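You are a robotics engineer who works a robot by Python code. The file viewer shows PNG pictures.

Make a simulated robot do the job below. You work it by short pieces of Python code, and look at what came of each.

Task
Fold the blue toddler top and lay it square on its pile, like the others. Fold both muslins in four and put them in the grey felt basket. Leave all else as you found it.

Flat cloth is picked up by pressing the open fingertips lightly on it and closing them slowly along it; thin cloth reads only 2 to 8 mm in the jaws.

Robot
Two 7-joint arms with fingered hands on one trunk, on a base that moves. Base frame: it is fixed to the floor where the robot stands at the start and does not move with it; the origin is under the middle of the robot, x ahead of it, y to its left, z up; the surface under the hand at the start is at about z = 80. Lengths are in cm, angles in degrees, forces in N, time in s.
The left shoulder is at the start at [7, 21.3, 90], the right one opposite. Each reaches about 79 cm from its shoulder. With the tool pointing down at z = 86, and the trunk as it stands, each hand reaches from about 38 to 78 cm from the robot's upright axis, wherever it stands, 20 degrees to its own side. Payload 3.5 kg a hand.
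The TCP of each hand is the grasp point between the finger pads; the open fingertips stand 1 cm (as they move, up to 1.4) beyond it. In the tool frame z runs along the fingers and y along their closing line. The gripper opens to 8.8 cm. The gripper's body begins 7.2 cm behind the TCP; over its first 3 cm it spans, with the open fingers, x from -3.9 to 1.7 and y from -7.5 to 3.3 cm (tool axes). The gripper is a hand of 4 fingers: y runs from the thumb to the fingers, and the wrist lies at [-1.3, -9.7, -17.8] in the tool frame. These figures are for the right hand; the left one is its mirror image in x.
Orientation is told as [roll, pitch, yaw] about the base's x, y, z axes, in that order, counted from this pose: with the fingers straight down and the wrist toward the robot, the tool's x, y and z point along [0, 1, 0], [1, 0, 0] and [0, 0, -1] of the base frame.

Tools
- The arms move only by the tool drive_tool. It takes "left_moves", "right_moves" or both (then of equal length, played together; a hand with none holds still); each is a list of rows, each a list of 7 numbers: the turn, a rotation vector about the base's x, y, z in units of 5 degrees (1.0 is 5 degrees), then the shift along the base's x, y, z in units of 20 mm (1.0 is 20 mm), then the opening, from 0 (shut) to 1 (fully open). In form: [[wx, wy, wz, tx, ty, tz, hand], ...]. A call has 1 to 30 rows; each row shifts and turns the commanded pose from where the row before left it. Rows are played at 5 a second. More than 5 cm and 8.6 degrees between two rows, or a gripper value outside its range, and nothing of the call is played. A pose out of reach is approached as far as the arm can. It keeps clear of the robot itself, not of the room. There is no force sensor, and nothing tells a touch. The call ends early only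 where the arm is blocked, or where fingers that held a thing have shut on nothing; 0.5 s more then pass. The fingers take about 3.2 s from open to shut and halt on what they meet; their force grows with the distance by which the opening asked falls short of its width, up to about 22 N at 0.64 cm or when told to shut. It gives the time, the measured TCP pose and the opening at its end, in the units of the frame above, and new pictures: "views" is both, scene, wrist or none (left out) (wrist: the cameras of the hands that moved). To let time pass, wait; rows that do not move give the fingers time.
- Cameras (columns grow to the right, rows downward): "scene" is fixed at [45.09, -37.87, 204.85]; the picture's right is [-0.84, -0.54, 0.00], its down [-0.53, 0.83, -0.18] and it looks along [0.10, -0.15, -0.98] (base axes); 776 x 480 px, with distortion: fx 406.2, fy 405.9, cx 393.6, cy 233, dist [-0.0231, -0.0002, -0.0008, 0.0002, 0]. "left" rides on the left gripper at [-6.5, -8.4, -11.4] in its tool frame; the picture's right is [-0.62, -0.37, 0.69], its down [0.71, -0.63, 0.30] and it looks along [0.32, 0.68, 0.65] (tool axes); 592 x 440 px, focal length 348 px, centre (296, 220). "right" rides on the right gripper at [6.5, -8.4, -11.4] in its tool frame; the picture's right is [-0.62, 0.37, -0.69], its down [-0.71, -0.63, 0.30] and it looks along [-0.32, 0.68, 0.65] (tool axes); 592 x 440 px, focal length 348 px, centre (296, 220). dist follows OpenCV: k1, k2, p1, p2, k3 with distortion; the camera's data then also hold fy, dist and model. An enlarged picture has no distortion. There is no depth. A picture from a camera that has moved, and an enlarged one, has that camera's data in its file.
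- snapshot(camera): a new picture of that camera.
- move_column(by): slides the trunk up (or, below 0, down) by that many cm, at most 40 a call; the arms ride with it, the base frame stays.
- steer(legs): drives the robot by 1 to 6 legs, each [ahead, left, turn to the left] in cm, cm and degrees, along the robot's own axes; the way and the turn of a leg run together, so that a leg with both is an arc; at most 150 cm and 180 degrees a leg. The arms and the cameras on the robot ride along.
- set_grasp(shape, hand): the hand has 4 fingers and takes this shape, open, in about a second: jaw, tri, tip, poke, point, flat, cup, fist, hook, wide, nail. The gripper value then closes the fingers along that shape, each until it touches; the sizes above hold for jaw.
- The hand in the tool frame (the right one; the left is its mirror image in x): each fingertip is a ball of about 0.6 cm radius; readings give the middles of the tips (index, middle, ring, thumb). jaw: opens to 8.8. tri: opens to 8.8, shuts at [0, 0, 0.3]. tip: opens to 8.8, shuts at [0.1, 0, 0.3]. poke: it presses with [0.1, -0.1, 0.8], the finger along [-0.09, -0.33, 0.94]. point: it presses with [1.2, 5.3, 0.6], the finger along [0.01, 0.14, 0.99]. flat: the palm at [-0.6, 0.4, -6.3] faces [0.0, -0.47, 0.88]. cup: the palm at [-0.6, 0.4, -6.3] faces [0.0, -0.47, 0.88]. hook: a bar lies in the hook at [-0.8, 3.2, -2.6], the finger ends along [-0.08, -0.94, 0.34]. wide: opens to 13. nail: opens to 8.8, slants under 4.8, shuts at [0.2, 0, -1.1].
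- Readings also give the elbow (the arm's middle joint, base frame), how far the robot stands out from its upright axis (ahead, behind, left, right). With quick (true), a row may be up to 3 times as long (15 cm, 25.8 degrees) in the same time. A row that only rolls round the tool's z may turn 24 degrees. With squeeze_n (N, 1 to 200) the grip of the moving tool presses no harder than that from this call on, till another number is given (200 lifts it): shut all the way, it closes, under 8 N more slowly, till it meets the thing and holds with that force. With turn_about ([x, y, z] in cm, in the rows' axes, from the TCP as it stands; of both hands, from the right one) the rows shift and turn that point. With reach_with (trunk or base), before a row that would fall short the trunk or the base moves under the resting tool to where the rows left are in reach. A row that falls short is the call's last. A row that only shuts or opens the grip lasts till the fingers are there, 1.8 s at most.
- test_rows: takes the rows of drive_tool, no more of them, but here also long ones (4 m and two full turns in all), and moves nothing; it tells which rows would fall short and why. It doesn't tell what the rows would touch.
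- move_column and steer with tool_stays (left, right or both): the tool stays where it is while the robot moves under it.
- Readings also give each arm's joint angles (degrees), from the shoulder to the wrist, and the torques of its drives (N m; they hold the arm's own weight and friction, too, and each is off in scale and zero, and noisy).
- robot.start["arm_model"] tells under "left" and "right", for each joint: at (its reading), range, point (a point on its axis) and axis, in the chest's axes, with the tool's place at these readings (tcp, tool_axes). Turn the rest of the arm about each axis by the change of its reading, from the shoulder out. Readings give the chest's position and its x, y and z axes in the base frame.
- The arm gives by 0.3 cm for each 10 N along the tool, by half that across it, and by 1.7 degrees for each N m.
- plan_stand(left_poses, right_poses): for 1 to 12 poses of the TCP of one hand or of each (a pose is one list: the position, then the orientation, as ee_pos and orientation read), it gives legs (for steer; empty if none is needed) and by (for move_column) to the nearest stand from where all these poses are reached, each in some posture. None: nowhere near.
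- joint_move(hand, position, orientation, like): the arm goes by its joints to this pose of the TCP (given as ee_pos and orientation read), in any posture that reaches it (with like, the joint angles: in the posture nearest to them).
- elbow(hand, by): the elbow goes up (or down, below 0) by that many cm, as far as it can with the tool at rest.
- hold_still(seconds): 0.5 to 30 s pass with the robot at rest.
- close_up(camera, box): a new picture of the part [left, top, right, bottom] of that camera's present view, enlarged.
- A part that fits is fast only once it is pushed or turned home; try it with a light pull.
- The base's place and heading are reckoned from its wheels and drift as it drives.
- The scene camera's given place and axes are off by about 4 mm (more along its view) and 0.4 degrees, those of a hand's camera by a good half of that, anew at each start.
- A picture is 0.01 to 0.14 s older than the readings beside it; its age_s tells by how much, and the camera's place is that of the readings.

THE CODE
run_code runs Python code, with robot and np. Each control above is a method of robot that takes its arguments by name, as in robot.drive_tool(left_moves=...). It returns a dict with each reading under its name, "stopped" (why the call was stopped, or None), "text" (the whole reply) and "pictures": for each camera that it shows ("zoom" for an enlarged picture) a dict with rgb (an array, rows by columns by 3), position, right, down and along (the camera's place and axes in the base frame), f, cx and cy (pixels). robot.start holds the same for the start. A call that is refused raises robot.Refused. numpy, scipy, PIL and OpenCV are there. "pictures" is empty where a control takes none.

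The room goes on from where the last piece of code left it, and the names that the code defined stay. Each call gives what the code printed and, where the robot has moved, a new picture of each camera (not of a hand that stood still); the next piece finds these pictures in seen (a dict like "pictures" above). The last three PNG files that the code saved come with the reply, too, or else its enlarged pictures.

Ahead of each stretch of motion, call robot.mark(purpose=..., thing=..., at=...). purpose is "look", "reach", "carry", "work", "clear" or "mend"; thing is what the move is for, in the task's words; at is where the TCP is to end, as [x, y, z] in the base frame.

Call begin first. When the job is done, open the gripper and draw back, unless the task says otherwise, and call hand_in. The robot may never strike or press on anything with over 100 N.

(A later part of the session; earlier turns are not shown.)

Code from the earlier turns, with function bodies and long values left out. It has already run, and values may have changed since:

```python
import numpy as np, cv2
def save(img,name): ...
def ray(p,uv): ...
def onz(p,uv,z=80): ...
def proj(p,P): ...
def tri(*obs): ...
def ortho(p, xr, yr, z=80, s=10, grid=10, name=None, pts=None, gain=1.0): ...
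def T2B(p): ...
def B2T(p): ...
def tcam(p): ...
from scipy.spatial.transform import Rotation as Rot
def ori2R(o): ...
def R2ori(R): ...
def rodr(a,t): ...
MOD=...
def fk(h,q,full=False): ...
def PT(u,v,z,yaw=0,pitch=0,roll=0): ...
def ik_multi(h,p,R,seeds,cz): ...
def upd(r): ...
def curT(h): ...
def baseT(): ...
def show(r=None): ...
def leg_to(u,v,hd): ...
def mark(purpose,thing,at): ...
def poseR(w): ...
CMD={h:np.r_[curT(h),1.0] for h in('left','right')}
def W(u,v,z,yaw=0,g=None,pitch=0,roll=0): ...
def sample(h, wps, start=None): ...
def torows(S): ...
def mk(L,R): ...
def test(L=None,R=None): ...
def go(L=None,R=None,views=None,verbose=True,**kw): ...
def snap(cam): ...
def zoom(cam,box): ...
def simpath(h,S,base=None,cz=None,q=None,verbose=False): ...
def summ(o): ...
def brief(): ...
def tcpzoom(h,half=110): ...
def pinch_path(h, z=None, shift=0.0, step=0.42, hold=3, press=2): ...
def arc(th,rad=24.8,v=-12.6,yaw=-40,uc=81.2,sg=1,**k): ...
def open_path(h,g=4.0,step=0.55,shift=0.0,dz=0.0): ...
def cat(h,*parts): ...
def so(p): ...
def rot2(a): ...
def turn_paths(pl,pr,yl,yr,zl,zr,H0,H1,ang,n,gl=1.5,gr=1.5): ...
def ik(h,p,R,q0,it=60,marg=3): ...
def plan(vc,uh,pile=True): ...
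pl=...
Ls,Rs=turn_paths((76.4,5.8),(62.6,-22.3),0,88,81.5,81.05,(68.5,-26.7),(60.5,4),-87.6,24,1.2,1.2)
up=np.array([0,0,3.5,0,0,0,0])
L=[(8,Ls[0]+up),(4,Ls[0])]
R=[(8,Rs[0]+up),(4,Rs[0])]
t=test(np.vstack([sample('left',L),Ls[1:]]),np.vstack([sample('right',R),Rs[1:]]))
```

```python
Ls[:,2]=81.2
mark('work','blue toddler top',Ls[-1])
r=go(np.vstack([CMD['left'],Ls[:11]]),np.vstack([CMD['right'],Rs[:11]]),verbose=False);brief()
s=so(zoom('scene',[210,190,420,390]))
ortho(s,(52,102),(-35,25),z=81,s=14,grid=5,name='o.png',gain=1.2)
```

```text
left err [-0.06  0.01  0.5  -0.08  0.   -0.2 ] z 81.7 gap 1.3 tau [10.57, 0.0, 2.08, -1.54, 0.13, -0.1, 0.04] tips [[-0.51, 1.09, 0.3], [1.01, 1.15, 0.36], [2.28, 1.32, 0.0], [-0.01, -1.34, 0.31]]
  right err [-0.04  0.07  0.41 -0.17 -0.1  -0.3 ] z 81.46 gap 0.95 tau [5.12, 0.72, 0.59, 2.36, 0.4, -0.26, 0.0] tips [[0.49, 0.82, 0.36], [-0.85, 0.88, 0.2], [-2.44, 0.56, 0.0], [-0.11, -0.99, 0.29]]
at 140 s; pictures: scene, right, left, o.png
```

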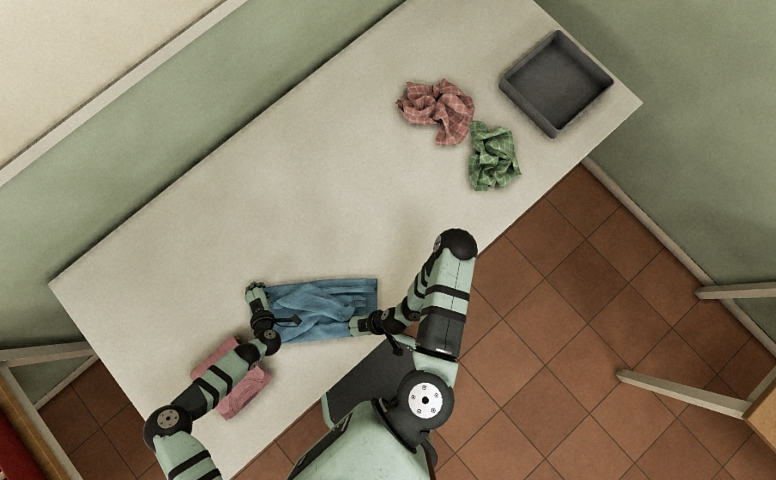

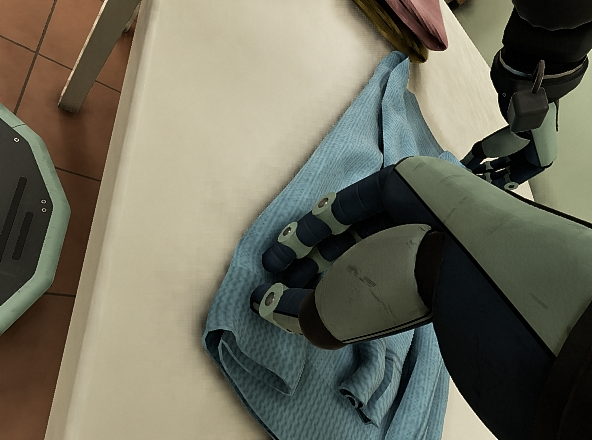

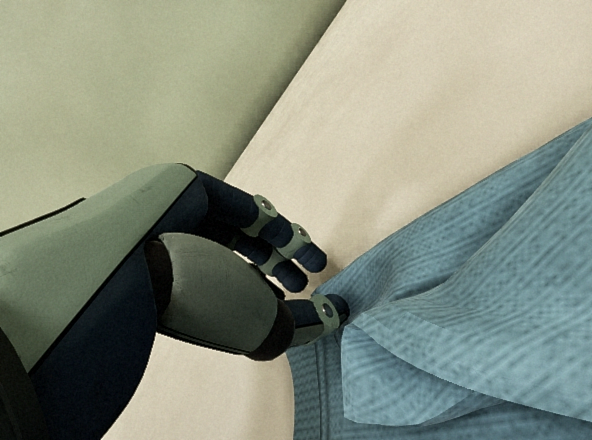

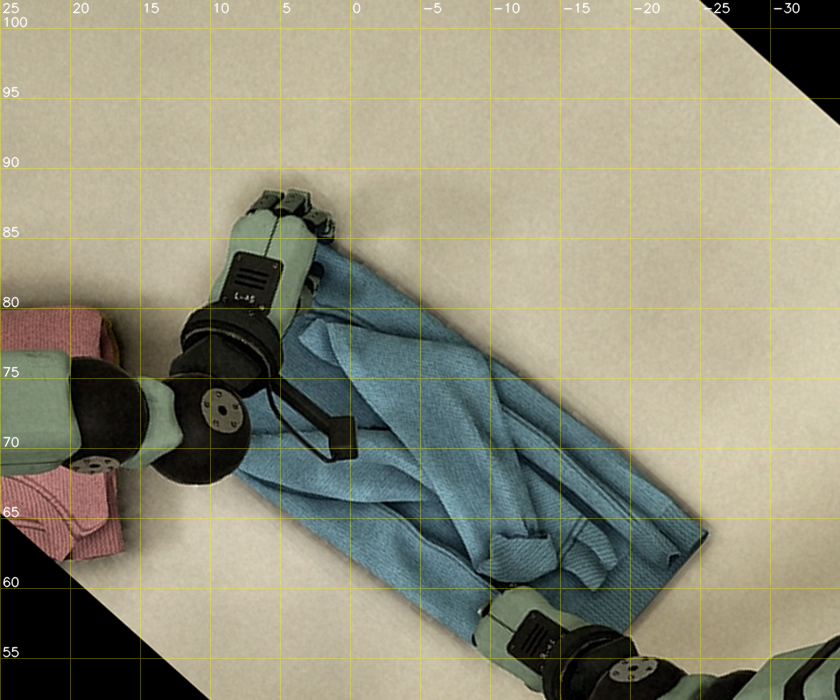

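```python
r=go(Ls[10:],Rs[10:],verbose=False);brief()
L=[(3,W(94,-3,85.5,-38,1.5,pitch=-15)),(8,W(92,12,88.5,-24,3.6,pitch=0))]
R=[(3,W(64.6,9.6,85.5,10,1.5)),(8,W(78,-9,89,22,3.6))]
t=test(L,R)
if 'short' not in t['text']:
    mark('reach','blue toddler top',[93,11,84])
    r=go(L,R,verbose=False);brief()
    s=so(zoom('scene',[190,200,380,400]))
    ortho(s,(52,104),(-15,40),z=81,s=15,grid=5,name='o.png',gain=1.2)
```

```text
left err [-0.    0.01  0.51  0.    0.    0.1 ] z 81.71 gap 1.05 tau [11.89, -0.52, 1.59, -3.32, 0.27, 0.18, 0.1] tips [[-0.51, 1.09, 0.3], [1.01, 1.15, 0.36], [2.28, 1.32, 0.0], [0.03, -1.23, 0.3]]
  right err [-0.17  0.11  0.5   0.04  0.1   0.2 ] z 81.55 gap 0.95 tau [8.51, -0.66, 2.0, 2.25, -0.05, -0.02, 0.02] tips [[0.49, 0.82, 0.36], [-0.85, 0.88, 0.2], [-2.44, 0.56, 0.0], [-0.09, -1.1, 0.25]]
left_moves 11 max step cm 2.8 deg 3.6
right_moves 11 max step cm 4.2 deg 2.1
right hand would fall short: row 8, 9, 10, 11 (row 8: joint 3, 7 at its end (1 is at the shoulder); short by 1.8 cm and 1.0 degrees; another posture of the arm reaches the last pose; with reach_with the robot looks for a place from which the rows are in reach)
left fingertips at the last pose, as now bent (base frame): [[92.5, -14.2, 88.2], [93.5, -13.1, 88.2], [94.4, -12.1, 88.5], [91.0, -12.3, 88.2]]
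right fingertips at the last pose, as now bent (base frame): [[73.4, -29.0, 88.7], [73.7, -30.4, 88.8], [73.4, -31.9, 89.0], [71.6, -29.8, 88.8]]
at 144 s; pictures: scene, right, left
```

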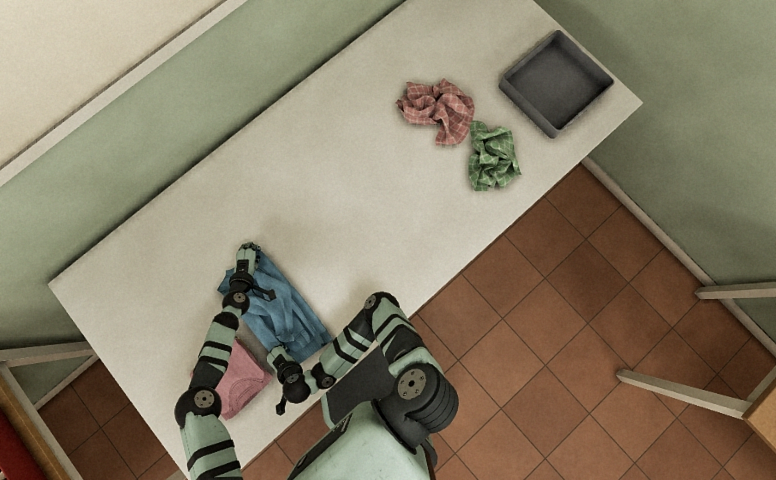

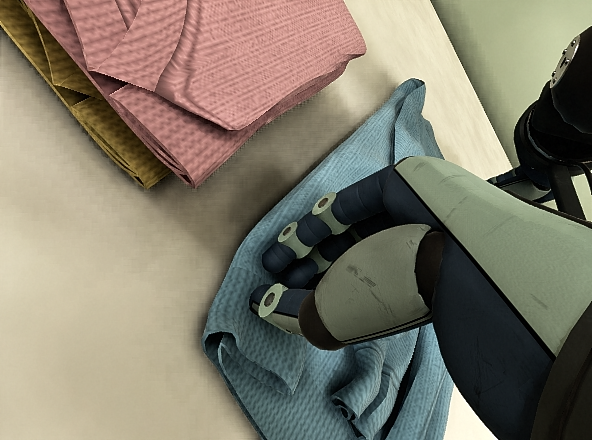

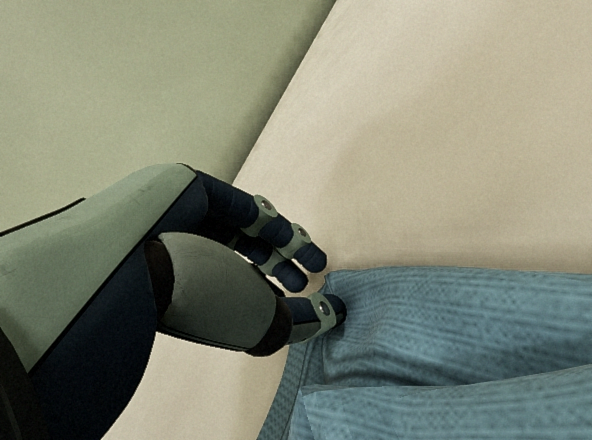

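```python
show()
for Rr in ([(3,W(64.6,9.6,85.5,10,1.5)),(8,W(78,-3,89,30,3.6))],[(3,W(64.6,9.6,85.5,14,1.5)),(12,W(91,-3,86,22,3.6))],[(3,W(64.6,9.6,85.5,16,1.5)),(6,W(72,4,88,45,3)),(8,W(91,-3,86,30,3.6))]):
    test(None,Rr)
```

```text
t 144.0 base [30.8  4.2 -0.5] chest z 124.71
  left [ 94.05  -3.1   81.71 -38.   -20.     0.1 ] gap 1.05 q [74.2, -4.2, 37.8, 44.5, -8.6, 10.8, -57.5] tau [11.89, -0.52, 1.59, -3.32, 0.27, 0.18, 0.1] elb [ 66.  21. 115.]
     tips [[-0.51, 1.09, 0.3], [1.01, 1.15, 0.36], [2.28, 1.32, 0.0], [0.03, -1.23, 0.3]]
  right [64.48 10.18 81.55  9.2   0.1   0.2 ] gap 0.95 q [38.7, 12.8, 78.3, 106.4, -33.3, 87.2, -119.6] tau [8.51, -0.66, 2.0, 2.25, -0.05, -0.02, 0.02] elb [ 56. -21. 101.]
     tips [[0.49, 0.82, 0.36], [-0.85, 0.88, 0.2], [-2.44, 0.56, 0.0], [-0.09, -1.1, 0.25]]
right_moves 11 max step cm 3.4 deg 3.6
every row is in reach
right fingertips at the last pose, as now bent (base frame): [[74.9, -23.1, 88.7], [75.4, -24.5, 88.8], [75.4, -26.0, 89.0], [73.3, -24.2, 88.8]]
right_moves 15 max step cm 3.6 deg 2.1
right hand would fall short: row 9, 10, 11, 12, 13, 14, 15 (row 9: the arm would meet the other arm; short by 0.3 cm and 0.0 degrees; another posture of the arm reaches the last pose; with reach_with the robot looks for a place from which the rows are in reach)
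right fingertips at the last pose, as now bent (base frame): [[87.5, -26.7, 85.7], [87.8, -28.1, 85.8], [87.6, -29.6, 86.0], [85.7, -27.5, 85.8]]
right_moves 17 max step cm 3.4 deg 6.6
right hand would fall short: row 12, 13, 14, 15, 16, 17 (row 12: the arm would meet the other arm; short by 1.5 cm and 1.0 degrees; another posture of the arm reaches the last pose; with reach_with the robot looks for a place from which the rows are in reach)
right fingertips at the last pose, as now bent (base frame): [[87.5, -26.6, 85.7], [87.9, -28.0, 85.8], [87.9, -29.5, 86.0], [85.8, -27.7, 85.8]]
at 144 s; pictures: scene
```

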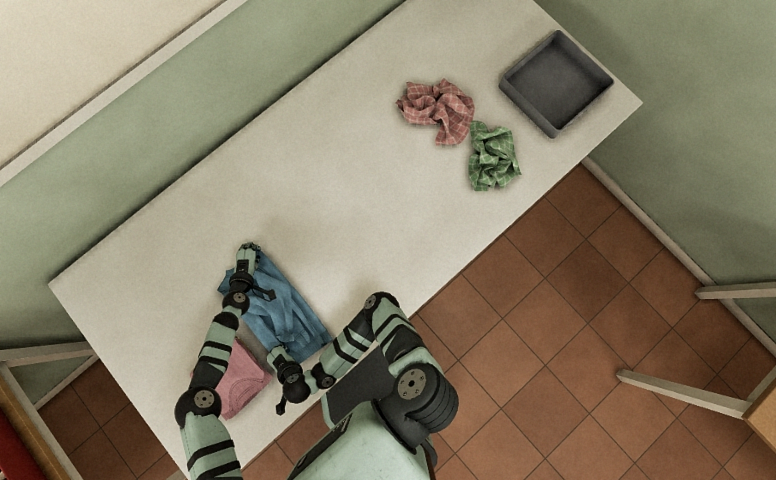

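```python
L=[(3,W(94,-3,85.5,-38,1.5,pitch=-15)),(9,W(92.5,11.5,86.5,-26,3.8,pitch=0)),(4,W(92.5,11.5,86.5,-26,3.8,pitch=0))]
R=[(3,W(64.6,9.6,85.5,14,1.5)),(7,W(78,-1,88,33,3.2)),(6,W(91.5,-3.5,86.5,28,3.8))]
t=test(L,R)
if 'short' not in t['text']:
    mark('reach','blue toddler top',[92.5,11.5,86.5])
    r=go(L,R)
    s=so(zoom('scene',[190,200,380,400]))
    ortho(s,(52,104),(-15,40),z=81,s=15,grid=5,name='o.png',gain=1.2)
    ortho(snap('left'),(80,104),(-8,18),z=81,s=25,grid=2,name='ol.png',gain=1.1)
    ortho(snap('right'),(80,104),(-8,18),z=81,s=25,grid=2,name='or.png',gain=1.1)
```

```text
left_moves 16 max step cm 2.4 deg 2.9
right_moves 16 max step cm 3.2 deg 3.6
right hand would fall short: row 8, 9, 10, 11, 12, 13, 14 (row 8: joint 3, 7 at its end (1 is at the shoulder); short by 2.3 cm and 2.0 degrees; another posture of the arm reaches the last pose; with reach_with the robot looks for a place from which the rows are in reach)
left fingertips at the last pose, as now bent (base frame): [[92.9, -14.9, 86.2], [93.9, -13.7, 86.2], [94.8, -12.8, 86.5], [91.4, -12.9, 86.2]]
right fingertips at the last pose, as now bent (base frame): [[87.8, -27.3, 86.2], [88.2, -28.6, 86.3], [88.2, -30.2, 86.5], [86.1, -28.3, 86.3]]
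at 144 s; pictures: scene
```

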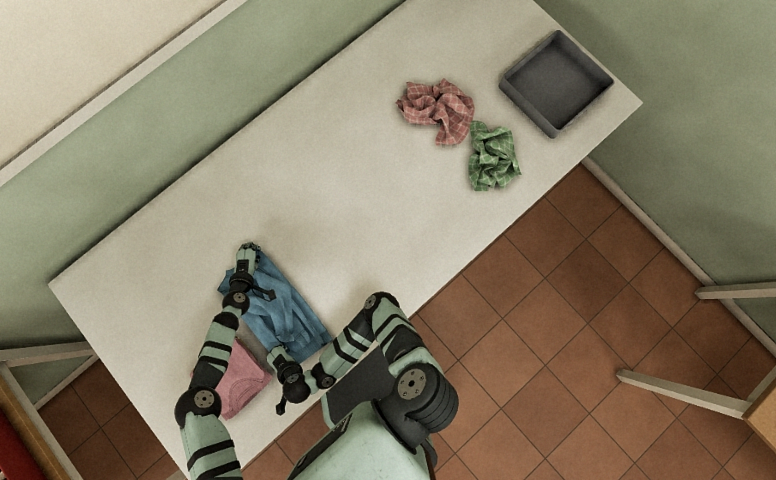

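```python
mark('reach','blue toddler top',[92.5,11.5,86.5])
L=[(3,W(94,-3,85.5,-38,1.5,pitch=-15)),(9,W(92.5,11.5,86.5,-26,3.8,pitch=0))]
R=[(3,W(64.6,9.6,85.5,14,1.5)),(5,W(69,4,87,28,2.5))]
t=test(L,R)
if 'short' not in t['text']:
    r=go(L,R)
    r=upd(robot.elbow(hand='right',by=20));print(r['text'][:200]);show(r)
    R=[(10,W(91.5,-3.5,86.5,28,3.8))]
    t=test(None,R)
```

```text
left_moves 12 max step cm 2.4 deg 2.9
right_moves 12 max step cm 2.1 deg 3.7
every row is in reach
left fingertips at the last pose, as now bent (base frame): [[92.9, -14.9, 86.2], [93.9, -13.7, 86.2], [94.8, -12.8, 86.5], [91.4, -12.9, 86.2]]
right fingertips at the last pose, as now bent (base frame): [[68.2, -14.0, 86.7], [68.6, -15.3, 86.8], [68.5, -16.9, 87.0], [66.5, -15.0, 86.8]]
t 146.9 base [30.8  4.2 -0.5] chest z 124.73
  left [ 92.57  11.61  86.42 -25.9   -0.1   -0.1 ] gap 3.7 q [94.7, 12.4, 39.3, 71.3, 14.8, 6.3, -47.4] tau [17.29, 1.21, 3.51, -3.4, -0.48, 0.64, 0.1] elb [ 67.  30. 125.]
     tips [[-0.53, 2.58, 0.3], [0.96, 2.54, 0.34], [2.44, 2.49, 0.03], [0.03, -2.53, 0.29]]
  right [68.98  4.05 87.06 28.   -0.2   0.2 ] gap 2.33 q [1.6, 11.4, 139.3, 120.8, 1.4, 78.3, -162.7] tau [7.38, -0.95, 1.07, 6.29, -0.15, -0.39, 0.01] elb [ 41. -21.  95.]
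     tips [[0.44, 2.01, 0.42], [-0.92, 1.92, 0.34], [-2.27, 1.9, 0.06], [-0.02, -1.83, 0.32]]
  err left [ 0.07  0.11 -0.08  0.1  -0.1  -0.1 ]
  err right [-0.02  0.05  0.06 -0.   -0.2   0.2 ]
time_s: 149.3
left_ee_pos: [92.27, -13.67, 86.41]
left_orientation: [-0.1, -0.1, -41.5]
left_finger_gap: 3.7
left_shape: jaw
left_fingertips: [[-0.53, 2.58, 0.3], [0.96, 2.54, 0.34], [2.44, 2.49, 0.03
t 149.3 base [30.8  4.2 -0.5] chest z 124.78
  left [ 92.55  11.65  86.41 -25.9   -0.1   -0.1 ] gap 3.7 q [94.8, 12.5, 39.3, 71.7, 14.8, 6.6, -47.4] tau [17.3, 0.55, 3.73, -3.65, -0.39, 0.64, 0.14] elb [ 67.  30. 125.]
     tips [[-0.53, 2.58, 0.3], [0.96, 2.54, 0.34], [2.44, 2.49, 0.03], [0.03, -2.53, 0.29]]
  right [69.06  4.09 86.99 27.9  -0.2  -0.2 ] gap 2.33 q [56.1, 25.6, 95.5, 117.7, 62.6, 61.7, -51.7] tau [13.74, 0.28, 4.48, 3.53, -0.4, 0.24, 0.03] elb [ 61. -28. 110.]
     tips [[0.44, 2.01, 0.42], [-0.92, 1.92, 0.34], [-2.27, 1.9, 0.06], [-0.02, -1.83, 0.32]]
right_moves 10 max step cm 3.5 deg 0.0
every row is in reach
right fingertips at the last pose, as now bent (base frame): [[88.9, -27.0, 86.1], [89.2, -28.4, 86.2], [89.5, -29.8, 86.4], [85.3, -28.3, 86.2]]
at 149 s; pictures: scene, right, left
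```

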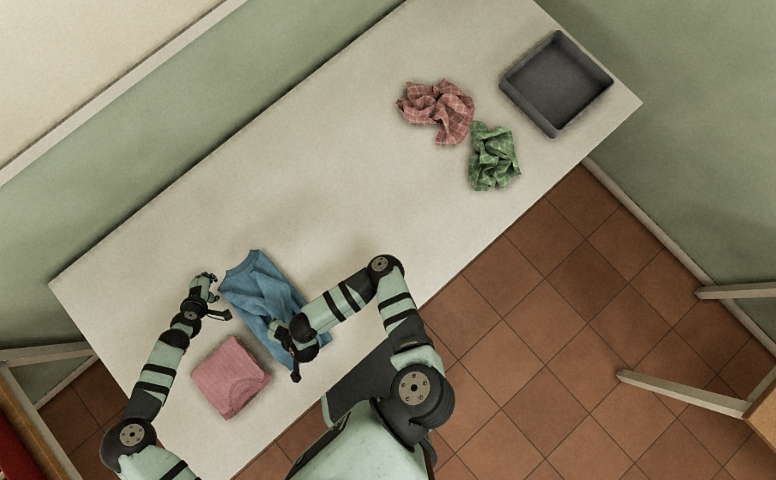

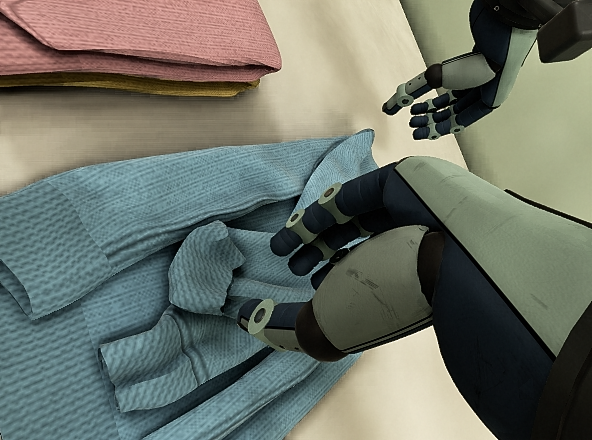

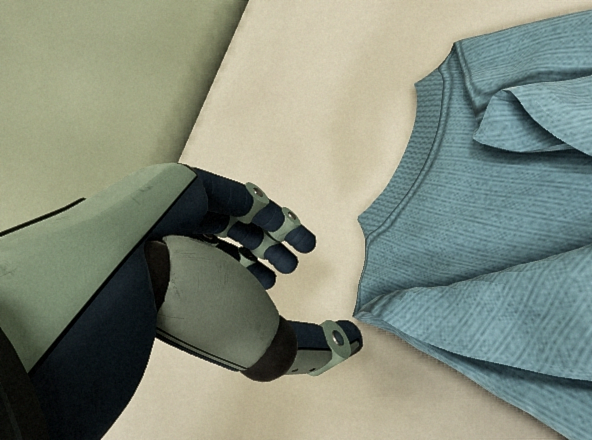

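```python
s=zoom('scene',[190,220,350,400]);pl_=snap('left');pr_=snap('right')
ortho(so(s),(52,104),(-15,40),z=80.6,s=15,grid=5,name='o.png',gain=1.2)
ortho(pl_,(80,104),(-8,18),z=80.6,s=25,grid=2,name='ol.png',gain=1.1)
ortho(pr_,(56,100),(-8,30),z=80.6,s=18,grid=2,name='or.png',gain=1.1)
```

```text
at 149 s; pictures: o.png, ol.png, or.png
```

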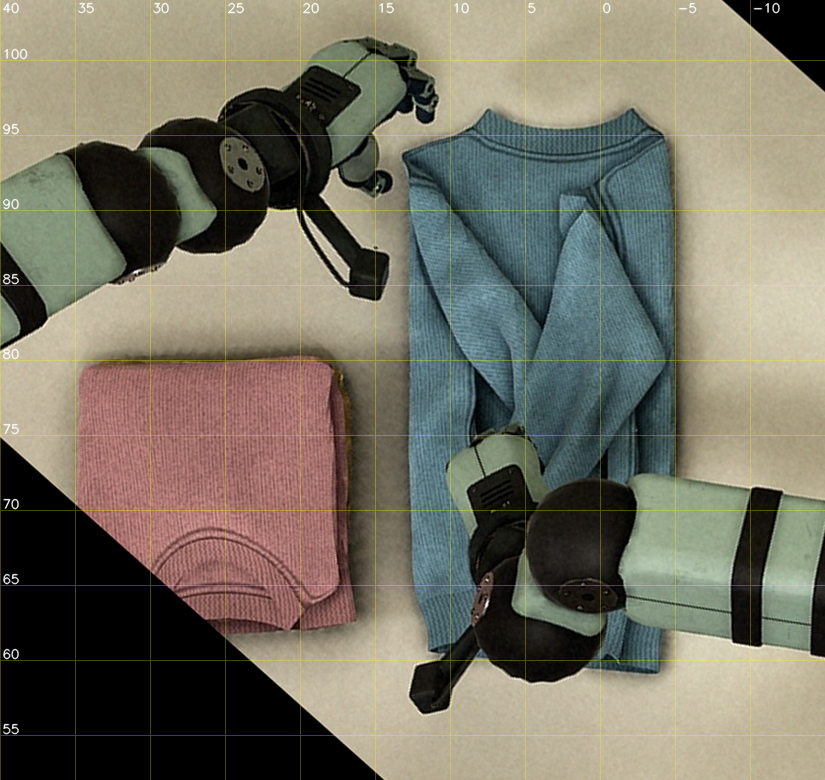

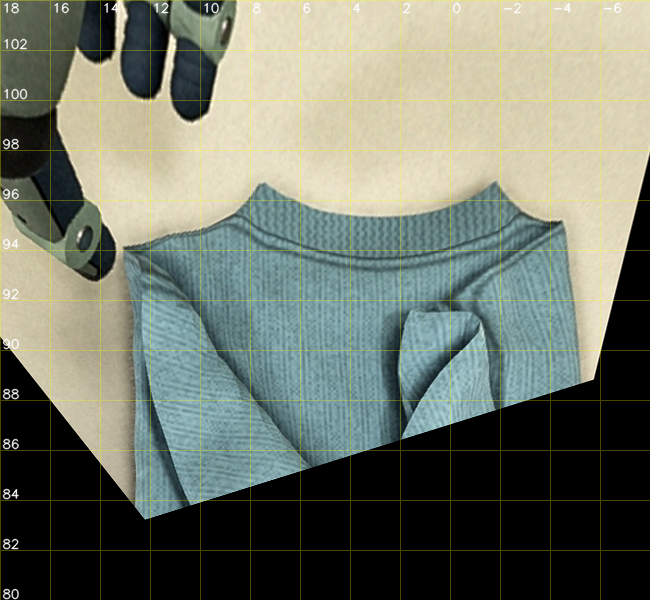

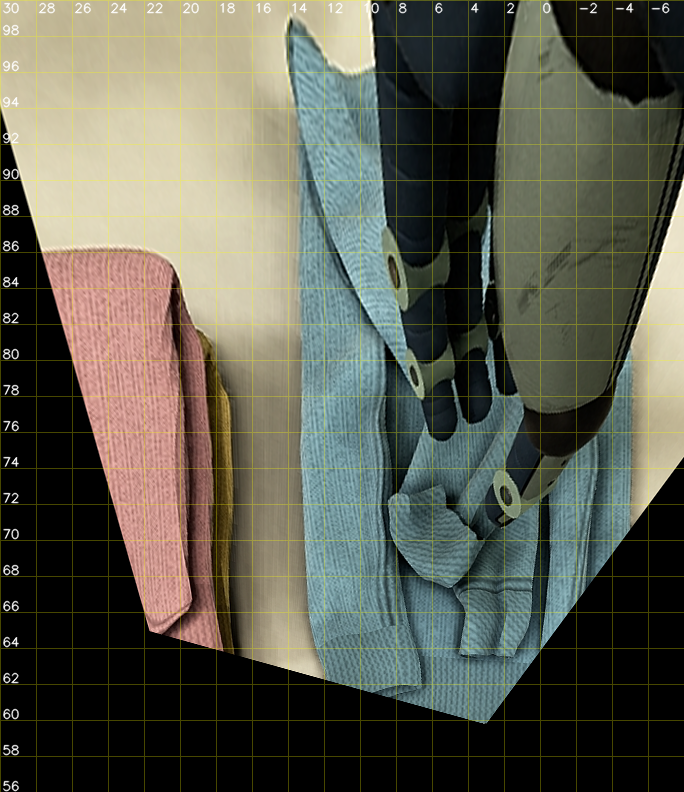

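```python
mark('reach','blue toddler top',[94.4,-3.3,81])
L=[(8,W(93.2,10.6,85.5,-28,3.5,pitch=6)),(4,W(93.5,10.4,84.3,-28,3.5,pitch=9)),(5,W(93.5,10.4,81.2,-28,3.5,pitch=10))]
R=[(8,W(90,-3,86.5,14,2.7)),(4,W(94.3,-3.3,83.8,7,2.7,pitch=6)),(5,W(94.4,-3.3,81.0,7,2.7,pitch=7))]
Lf=[(3,W(91,10.5,87,-26,pitch=0)),(6,W(78,10.5,96,-24,pitch=-8)),(6,W(63,10.5,84,-24,pitch=-25))]
Rf=[(3,W(92,-3.3,87,10,pitch=0)),(6,W(78,-3.3,96,18,pitch=-8)),(6,W(62,-3.3,84,22,pitch=-25))]
t=test(L+Lf,R+Rf)
if 'short' not in t['text']:
    r=go(L,R)
    a=tcpzoom('left');b=tcpzoom('right')
```

```text
left_moves 32 max step cm 4.4 deg 4.5
right_moves 32 max step cm 4.5 deg 3.9
rows -> [1, 2, 3, 4, 5, 6, 7, 9, 10, 11, 12, 13, 14, 15, 16, 17, 18, 19, 20, 21, 22, 23, 25, 26, 27, 28, 29, 30, 31, 32]
every row is in reach
left fingertips at the last pose, as now bent (base frame): [[65.1, -8.6, 84.8], [66.1, -7.5, 84.8], [66.9, -6.3, 85.1], [61.9, -5.3, 82.6]]
right fingertips at the last pose, as now bent (base frame): [[60.6, -19.1, 84.5], [60.7, -20.5, 84.6], [60.8, -21.9, 84.8], [57.2, -20.0, 83.0]]
t 153.2 base [30.8  4.2 -0.5] chest z 124.81
  left [ 93.64  10.4   81.42 -27.9    9.7    0.3 ] gap 3.55 q [82.9, -0.6, 36.0, 42.1, 19.5, -13.8, -48.4] tau [14.41, 0.36, 1.27, -4.05, 0.06, 0.18, 0.03] elb [ 67.  23. 119.]
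     tips [[-0.49, 2.21, 0.31], [1.05, 2.42, 0.31], [2.45, 2.41, -0.07], [-0.06, -2.5, 0.3]]
  right [94.72 -3.14 81.54  6.9   6.3   0.1 ] gap 2.58 q [66.3, 5.4, 97.3, 36.2, 40.9, 24.8, -82.6] tau [13.65, -0.84, 1.51, 0.95, 0.72, -0.17, -0.13] elb [ 65. -17. 113.]
     tips [[0.5, 1.73, 0.32], [-0.83, 1.98, 0.29], [-2.29, 1.97, 0.07], [0.02, -2.0, 0.37]]
  err left [ 0.14 -0.    0.22  0.1  -0.3   0.3 ]
  err right [ 0.32  0.16  0.54 -0.1  -0.7   0.1 ]
at 153 s; pictures: scene, right, left, 198_zoom.png, 199_zoom.png
```

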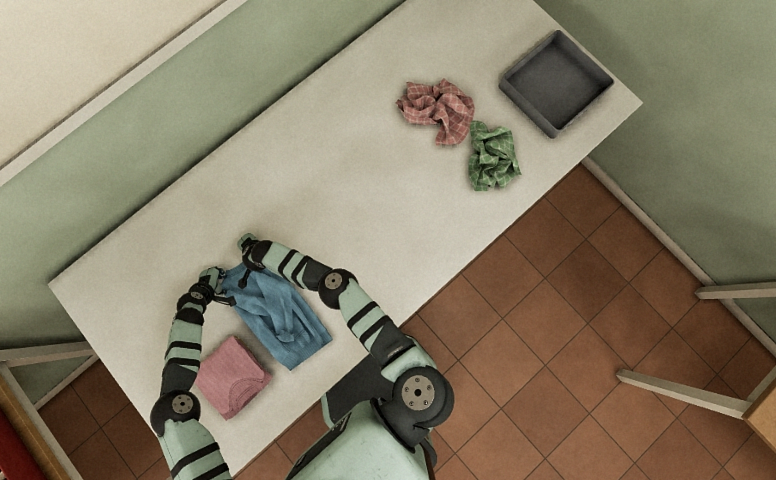

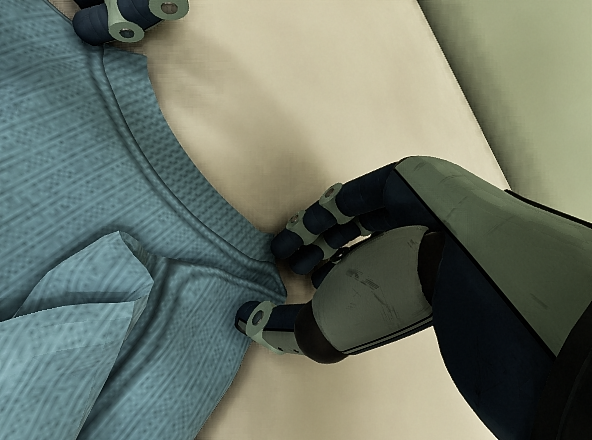

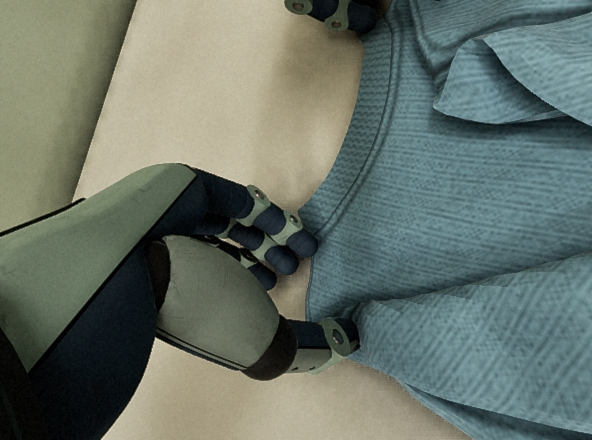

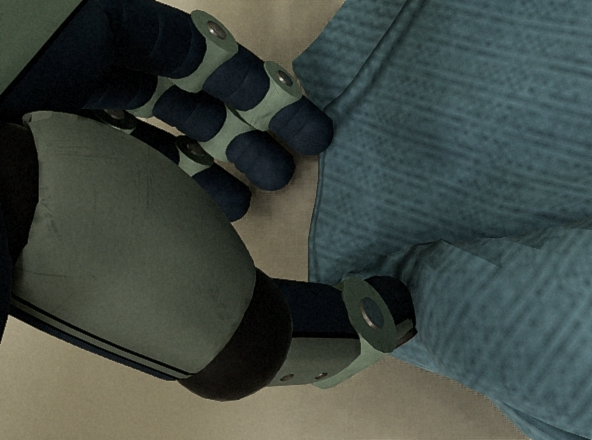

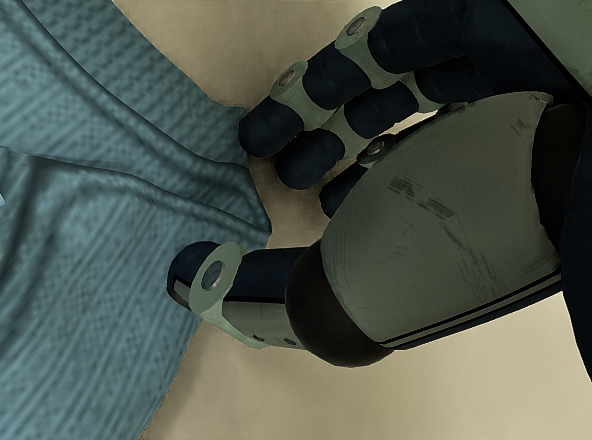

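```python
R=[(3,W(94.4,-3.4,81.05,7,2.7,pitch=13.5))]
t=test(None,R)
if 'short' not in t['text']:
    mark('work','blue toddler top',[93,-3.4,81.3])
    r=go(None,R,verbose=False);brief()
    r=go(pinch_path('left',None,shift=-0.7,hold=5),pinch_path('right',None,shift=-0.7,hold=5),verbose=False,squeeze_n=9);brief()
    a=tcpzoom('left');b=tcpzoom('right')
```

```text
right_moves 3 max step cm 0.1 deg 3.1
every row is in reach
right fingertips at the last pose, as now bent (base frame): [[91.6, -28.4, 80.4], [91.7, -29.8, 80.3], [91.5, -31.2, 80.5], [88.0, -28.3, 81.2]]
  left err [ 0.12 -0.    0.26  0.1  -0.3   0.2 ] z 81.46 gap 3.5 tau [14.21, 0.51, 0.93, -4.24, 0.13, 0.39, 0.02] tips [[-0.53, 2.33, 0.36], [1.05, 2.42, 0.31], [2.45, 2.41, -0.07], [-0.06, -2.5, 0.3]]
  right err [ 0.64  0.54  0.72  0.2  -1.    0.5 ] z 81.77 gap 2.62 tau [8.03, -0.38, 0.14, -0.97, 1.53, 1.44, -0.24] tips [[0.52, 2.0, 0.35], [-0.87, 1.78, 0.3], [-2.38, 1.66, 0.11], [0.06, -1.74, 0.24]]
  left err [ 0.1   0.08 -0.01  0.1   0.    0.2 ] z 81.19 gap 0.72 tau [16.72, 0.54, 2.15, -4.53, -0.25, 0.41, 0.1] tips [[-0.44, 0.59, 0.14], [0.96, 0.68, 0.25], [2.36, 0.45, 0.1], [-0.07, -0.04, -0.11]]
  right err [ 0.32  0.34  0.2   0.2  -0.1   0.2 ] z 81.25 gap 0.68 tau [15.85, -0.76, 1.34, 2.43, 0.48, 0.23, -0.07] tips [[0.52, 0.48, 0.1], [-0.84, 0.53, 0.18], [-2.3, 0.34, 0.03], [0.11, -0.22, -0.05]]
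at 157 s; pictures: scene, right, left, 204_zoom.png, 205_zoom.png
```

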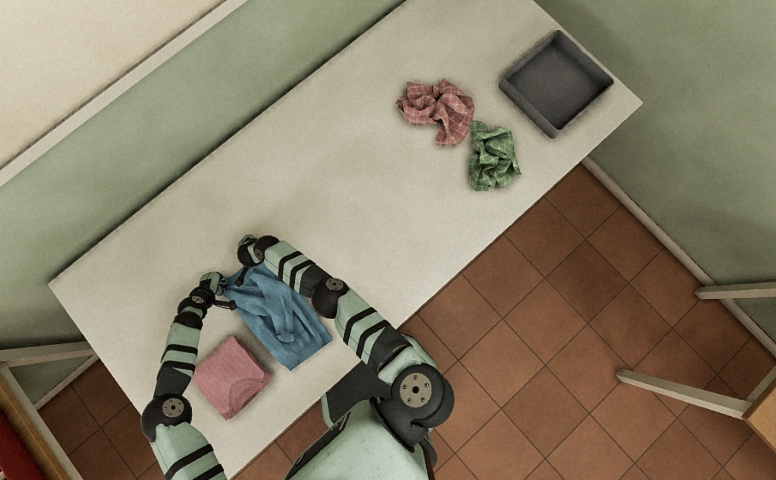

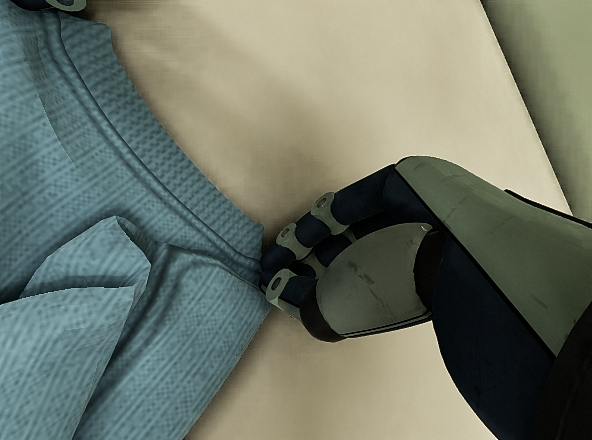

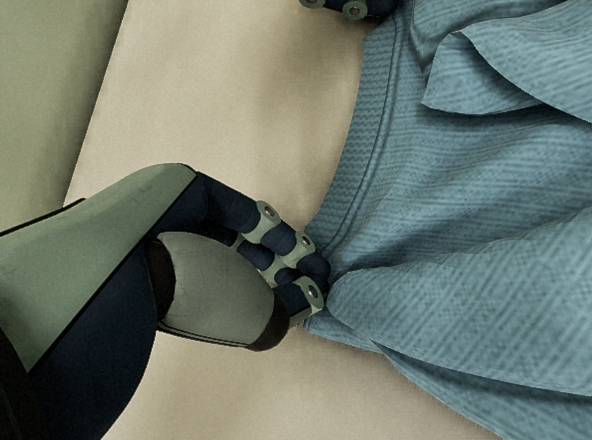

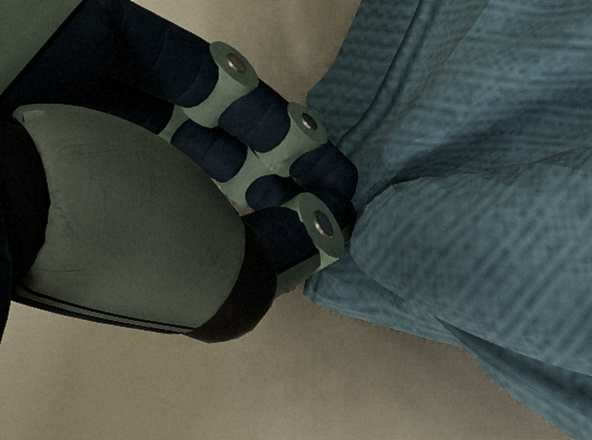

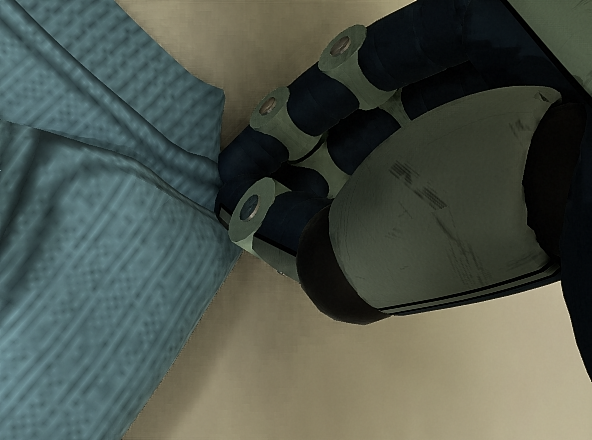

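```python
l0=CMD['left'].copy();r0=CMD['right'].copy()
r=go([(4,l0+np.array([-0.3,0,2.6,0,-6,0,0]))],[(4,r0+np.array([-0.3,0,2.8,0,-9,0,0]))],verbose=False);brief()
a=tcpzoom('left');b=tcpzoom('right')
```

```text
STOPPED time_s: 158.8
left_ee_pos: [91.8, -14.24, 83.78]
left_orientation: [0.2, 3.9, -43.6]
left_finger_gap: 0.0
left_shape: jaw
left_fingertips: [[-0.44, 0.39, 0.32], [0.87, 0.41, 0.21], [2.32, 0.21, 0.06], [0.06, -0.48, 0.25]]
left_joint angles: [91.0, 8.1, 37.7, 64.0, 15.4, 0.8, -47.8]
left_joint torques: [16.77, 0.66, 3.18, -4.42, -0.42, 0.42, 0.1]
left_elbow: [72.4, 8.42, 122.99]
right_ee_pos: [88.93, -28.43, 83.87]
right_orientation: [0.2, 4.7, -8.6]
right_finger_gap: 0.0
right_shape: jaw
right_fingertips: [[0.52, 0.44, 0.21], [-0.94, 0.3, 0.26], [-2.29, 0.06, -0.02], [-0.02, -0.41, 0.21]]
righ
  left err [0. 0. 0. 0. 0. 0.] z 83.78 gap 0.0 tau [16.77, 0.66, 3.18, -4.42, -0.42, 0.42, 0.1] tips [[-0.44, 0.39, 0.32], [0.87, 0.41, 0.21], [2.32, 0.21, 0.06], [0.06, -0.48, 0.25]]
  right err [0. 0. 0. 0. 0. 0.] z 83.87 gap 0.0 tau [20.52, -0.3, 3.8, 3.63, -0.6, -0.04, 0.0] tips [[0.52, 0.44, 0.21], [-0.94, 0.3, 0.26], [-2.29, 0.06, -0.02], [-0.02, -0.41, 0.21]]
at 159 s; pictures: scene, right, left, 208_zoom.png, 209_zoom.png
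```

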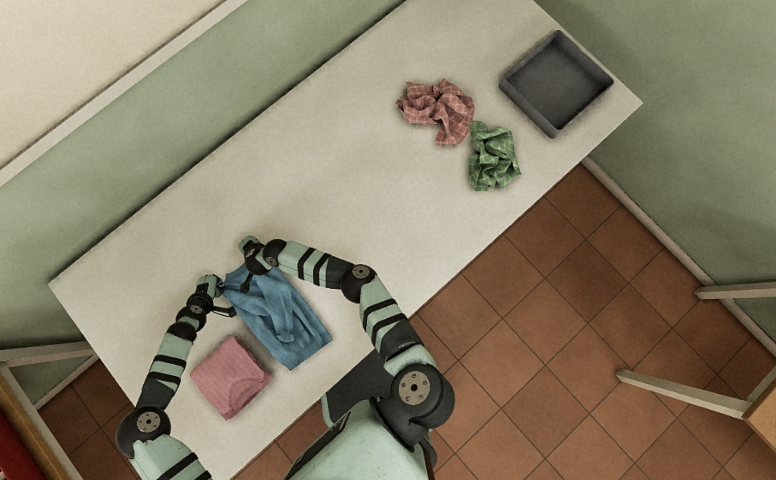

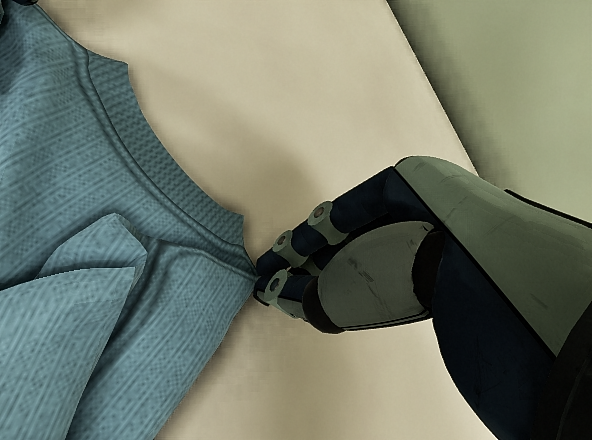

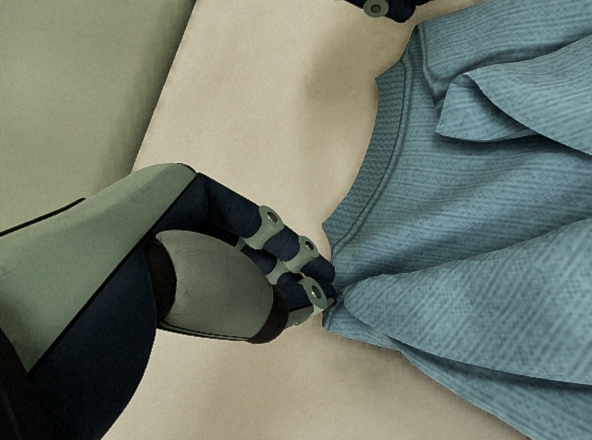

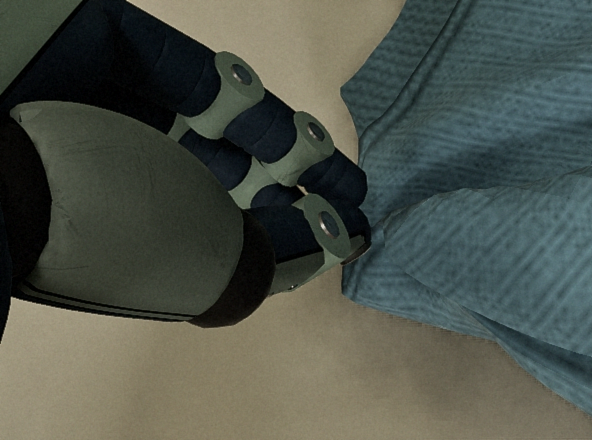

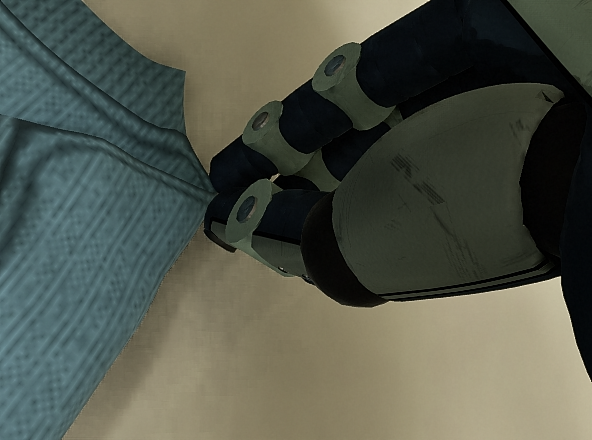

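```python
print(r['stopped'])
s=zoom('scene',[190,220,350,400]);pl_=snap('left');pr_=snap('right')
ortho(so(s),(52,104),(-15,40),z=80.6,s=15,grid=5,name='o.png',gain=1.2)
ortho(pl_,(80,104),(-8,18),z=80.6,s=25,grid=2,name='ol.png',gain=1.2)
ortho(pr_,(80,104),(-8,18),z=80.8,s=25,grid=2,name='or.png',gain=1.2)
print('collar tip R',tri((pl_,(376,78)),(pr_,(244,213))),'collar tip L',tri((pl_,(322,222)),(pr_,(127,62))),'corner R',tri((pl_,(415,26)),(pr_,(259,281))))
```

```text
stopped in row 4 (left hand): the held thing left the tool; the commanded pose is now the measured one
collar tip R (array([96.02, -0.71, 80.86]), [0.31, 0.31]) collar tip L (array([95.72,  8.13, 81.21]), [0.28, 0.28]) corner R (array([94.76, -4.06, 80.34]), [0.04, 0.04])
at 159 s; pictures: o.png, ol.png, or.png
```

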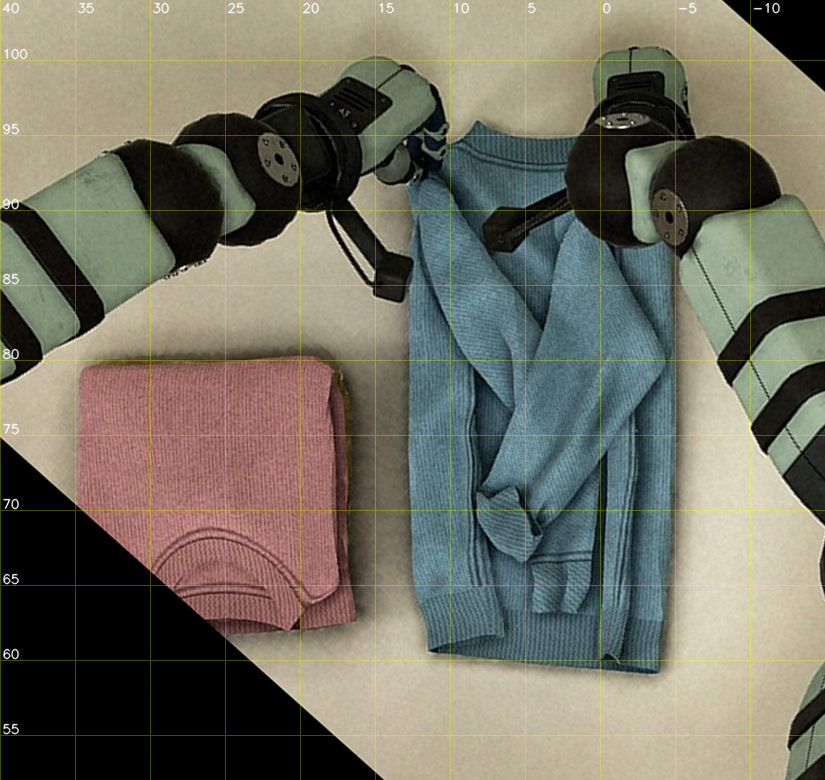

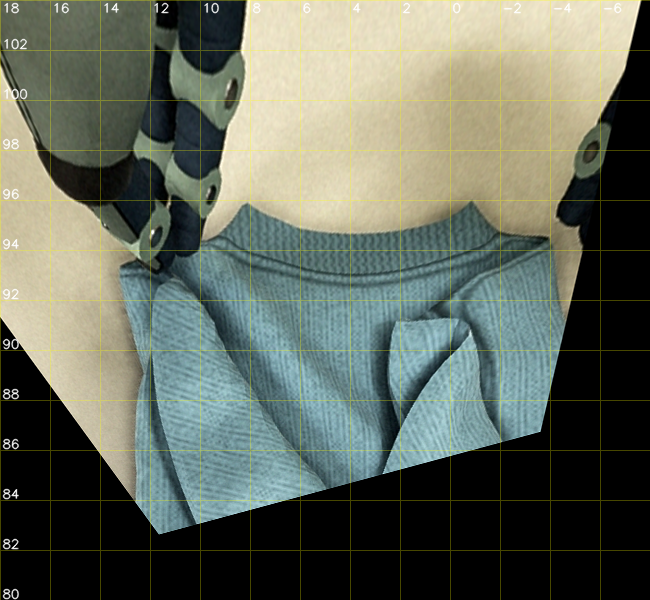

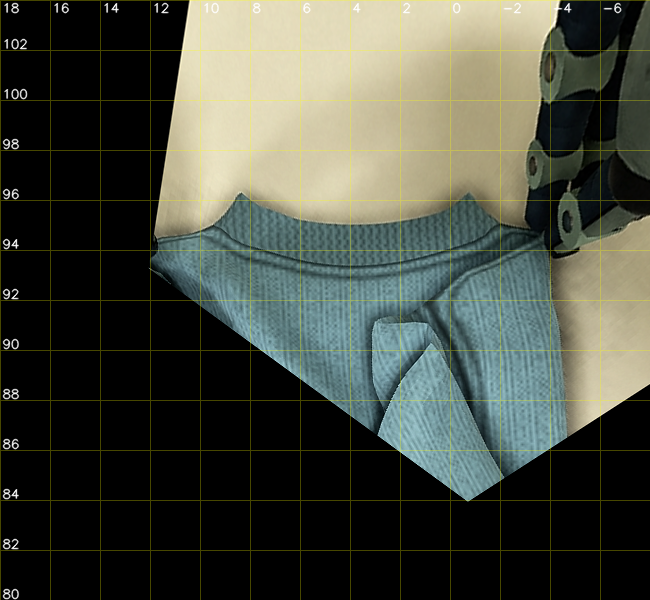

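```python
def pinch_path(h,z=None,shift=0.0,step=0.42,hold=4,press=2,dz=0.0):
    a=CMD[h].copy();S=[a.copy()]
    if z is not None and abs(z-a[2])>0.02:
        for k in range(1,press+1):
            b=a.copy();b[2]=a[2]+(z-a[2])*k/press;S.append(b)
        a=S[-1].copy()
    g=a[6]*8.8;n=max(1,int(round(g/step)))
    y=np.array([np.cos(np.radians(a[3])),np.sin(np.radians(a[3])),0])
    for k in range(1,n+1):
        b=a.copy();b[6]=a[6]*(1-k/n);b[:3]+=y*shift*(g-0.5)/2*k/n;b[2]+=dz*k/n;S.append(b)
    for k in range(hold):S.append(S[-1].copy())
    return np.array(S)
mark('mend','blue toddler top',[91,10.2,81.2])
L=[(7,W(91,10.2,84.3,-24,4.2,pitch=6)),(4,W(91,10.2,81.15,-24,4.2,pitch=6))]
R=[(7,W(91.5,-2.2,84,8,4.2,pitch=2)),(4,W(91.5,-2.2,81.25,8,4.2,pitch=2))]
t=test(L,R)
if 'short' not in t['text']:
    r=go(L,R,verbose=False);brief()
    a=tcpzoom('left');b=tcpzoom('right')
```

```text
left_moves 11 max step cm 1.1 deg 1.0
right_moves 11 max step cm 0.9 deg 0.6
every row is in reach
left fingertips at the last pose, as now bent (base frame): [[90.3, -15.2, 80.9], [91.2, -14.2, 81.0], [92.0, -13.0, 81.2], [90.1, -14.4, 81.0]]
right fingertips at the last pose, as now bent (base frame): [[87.9, -26.4, 81.0], [87.6, -27.7, 81.0], [87.2, -29.1, 81.3], [87.0, -26.7, 81.1]]
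  left err [-0.05 -0.1   0.26 -0.   -0.5   0.1 ] z 81.41 gap 4.1 tau [14.66, 0.11, 2.38, -3.41, -0.21, 0.12, 0.04] tips [[-0.47, 2.61, 0.3], [0.95, 2.66, 0.29], [2.28, 2.6, -0.04], [-0.06, -2.79, 0.29]]
  right err [ 0.01  0.03  0.38 -0.2  -0.4   0.2 ] z 81.63 gap 4.05 tau [15.53, -0.4, 2.74, 2.35, -0.05, -0.06, -0.09] tips [[0.45, 2.56, 0.3], [-0.89, 2.65, 0.3], [-2.39, 2.73, -0.01], [-0.02, -2.81, 0.22]]
at 161 s; pictures: scene, right, left, 216_zoom.png, 217_zoom.png
```

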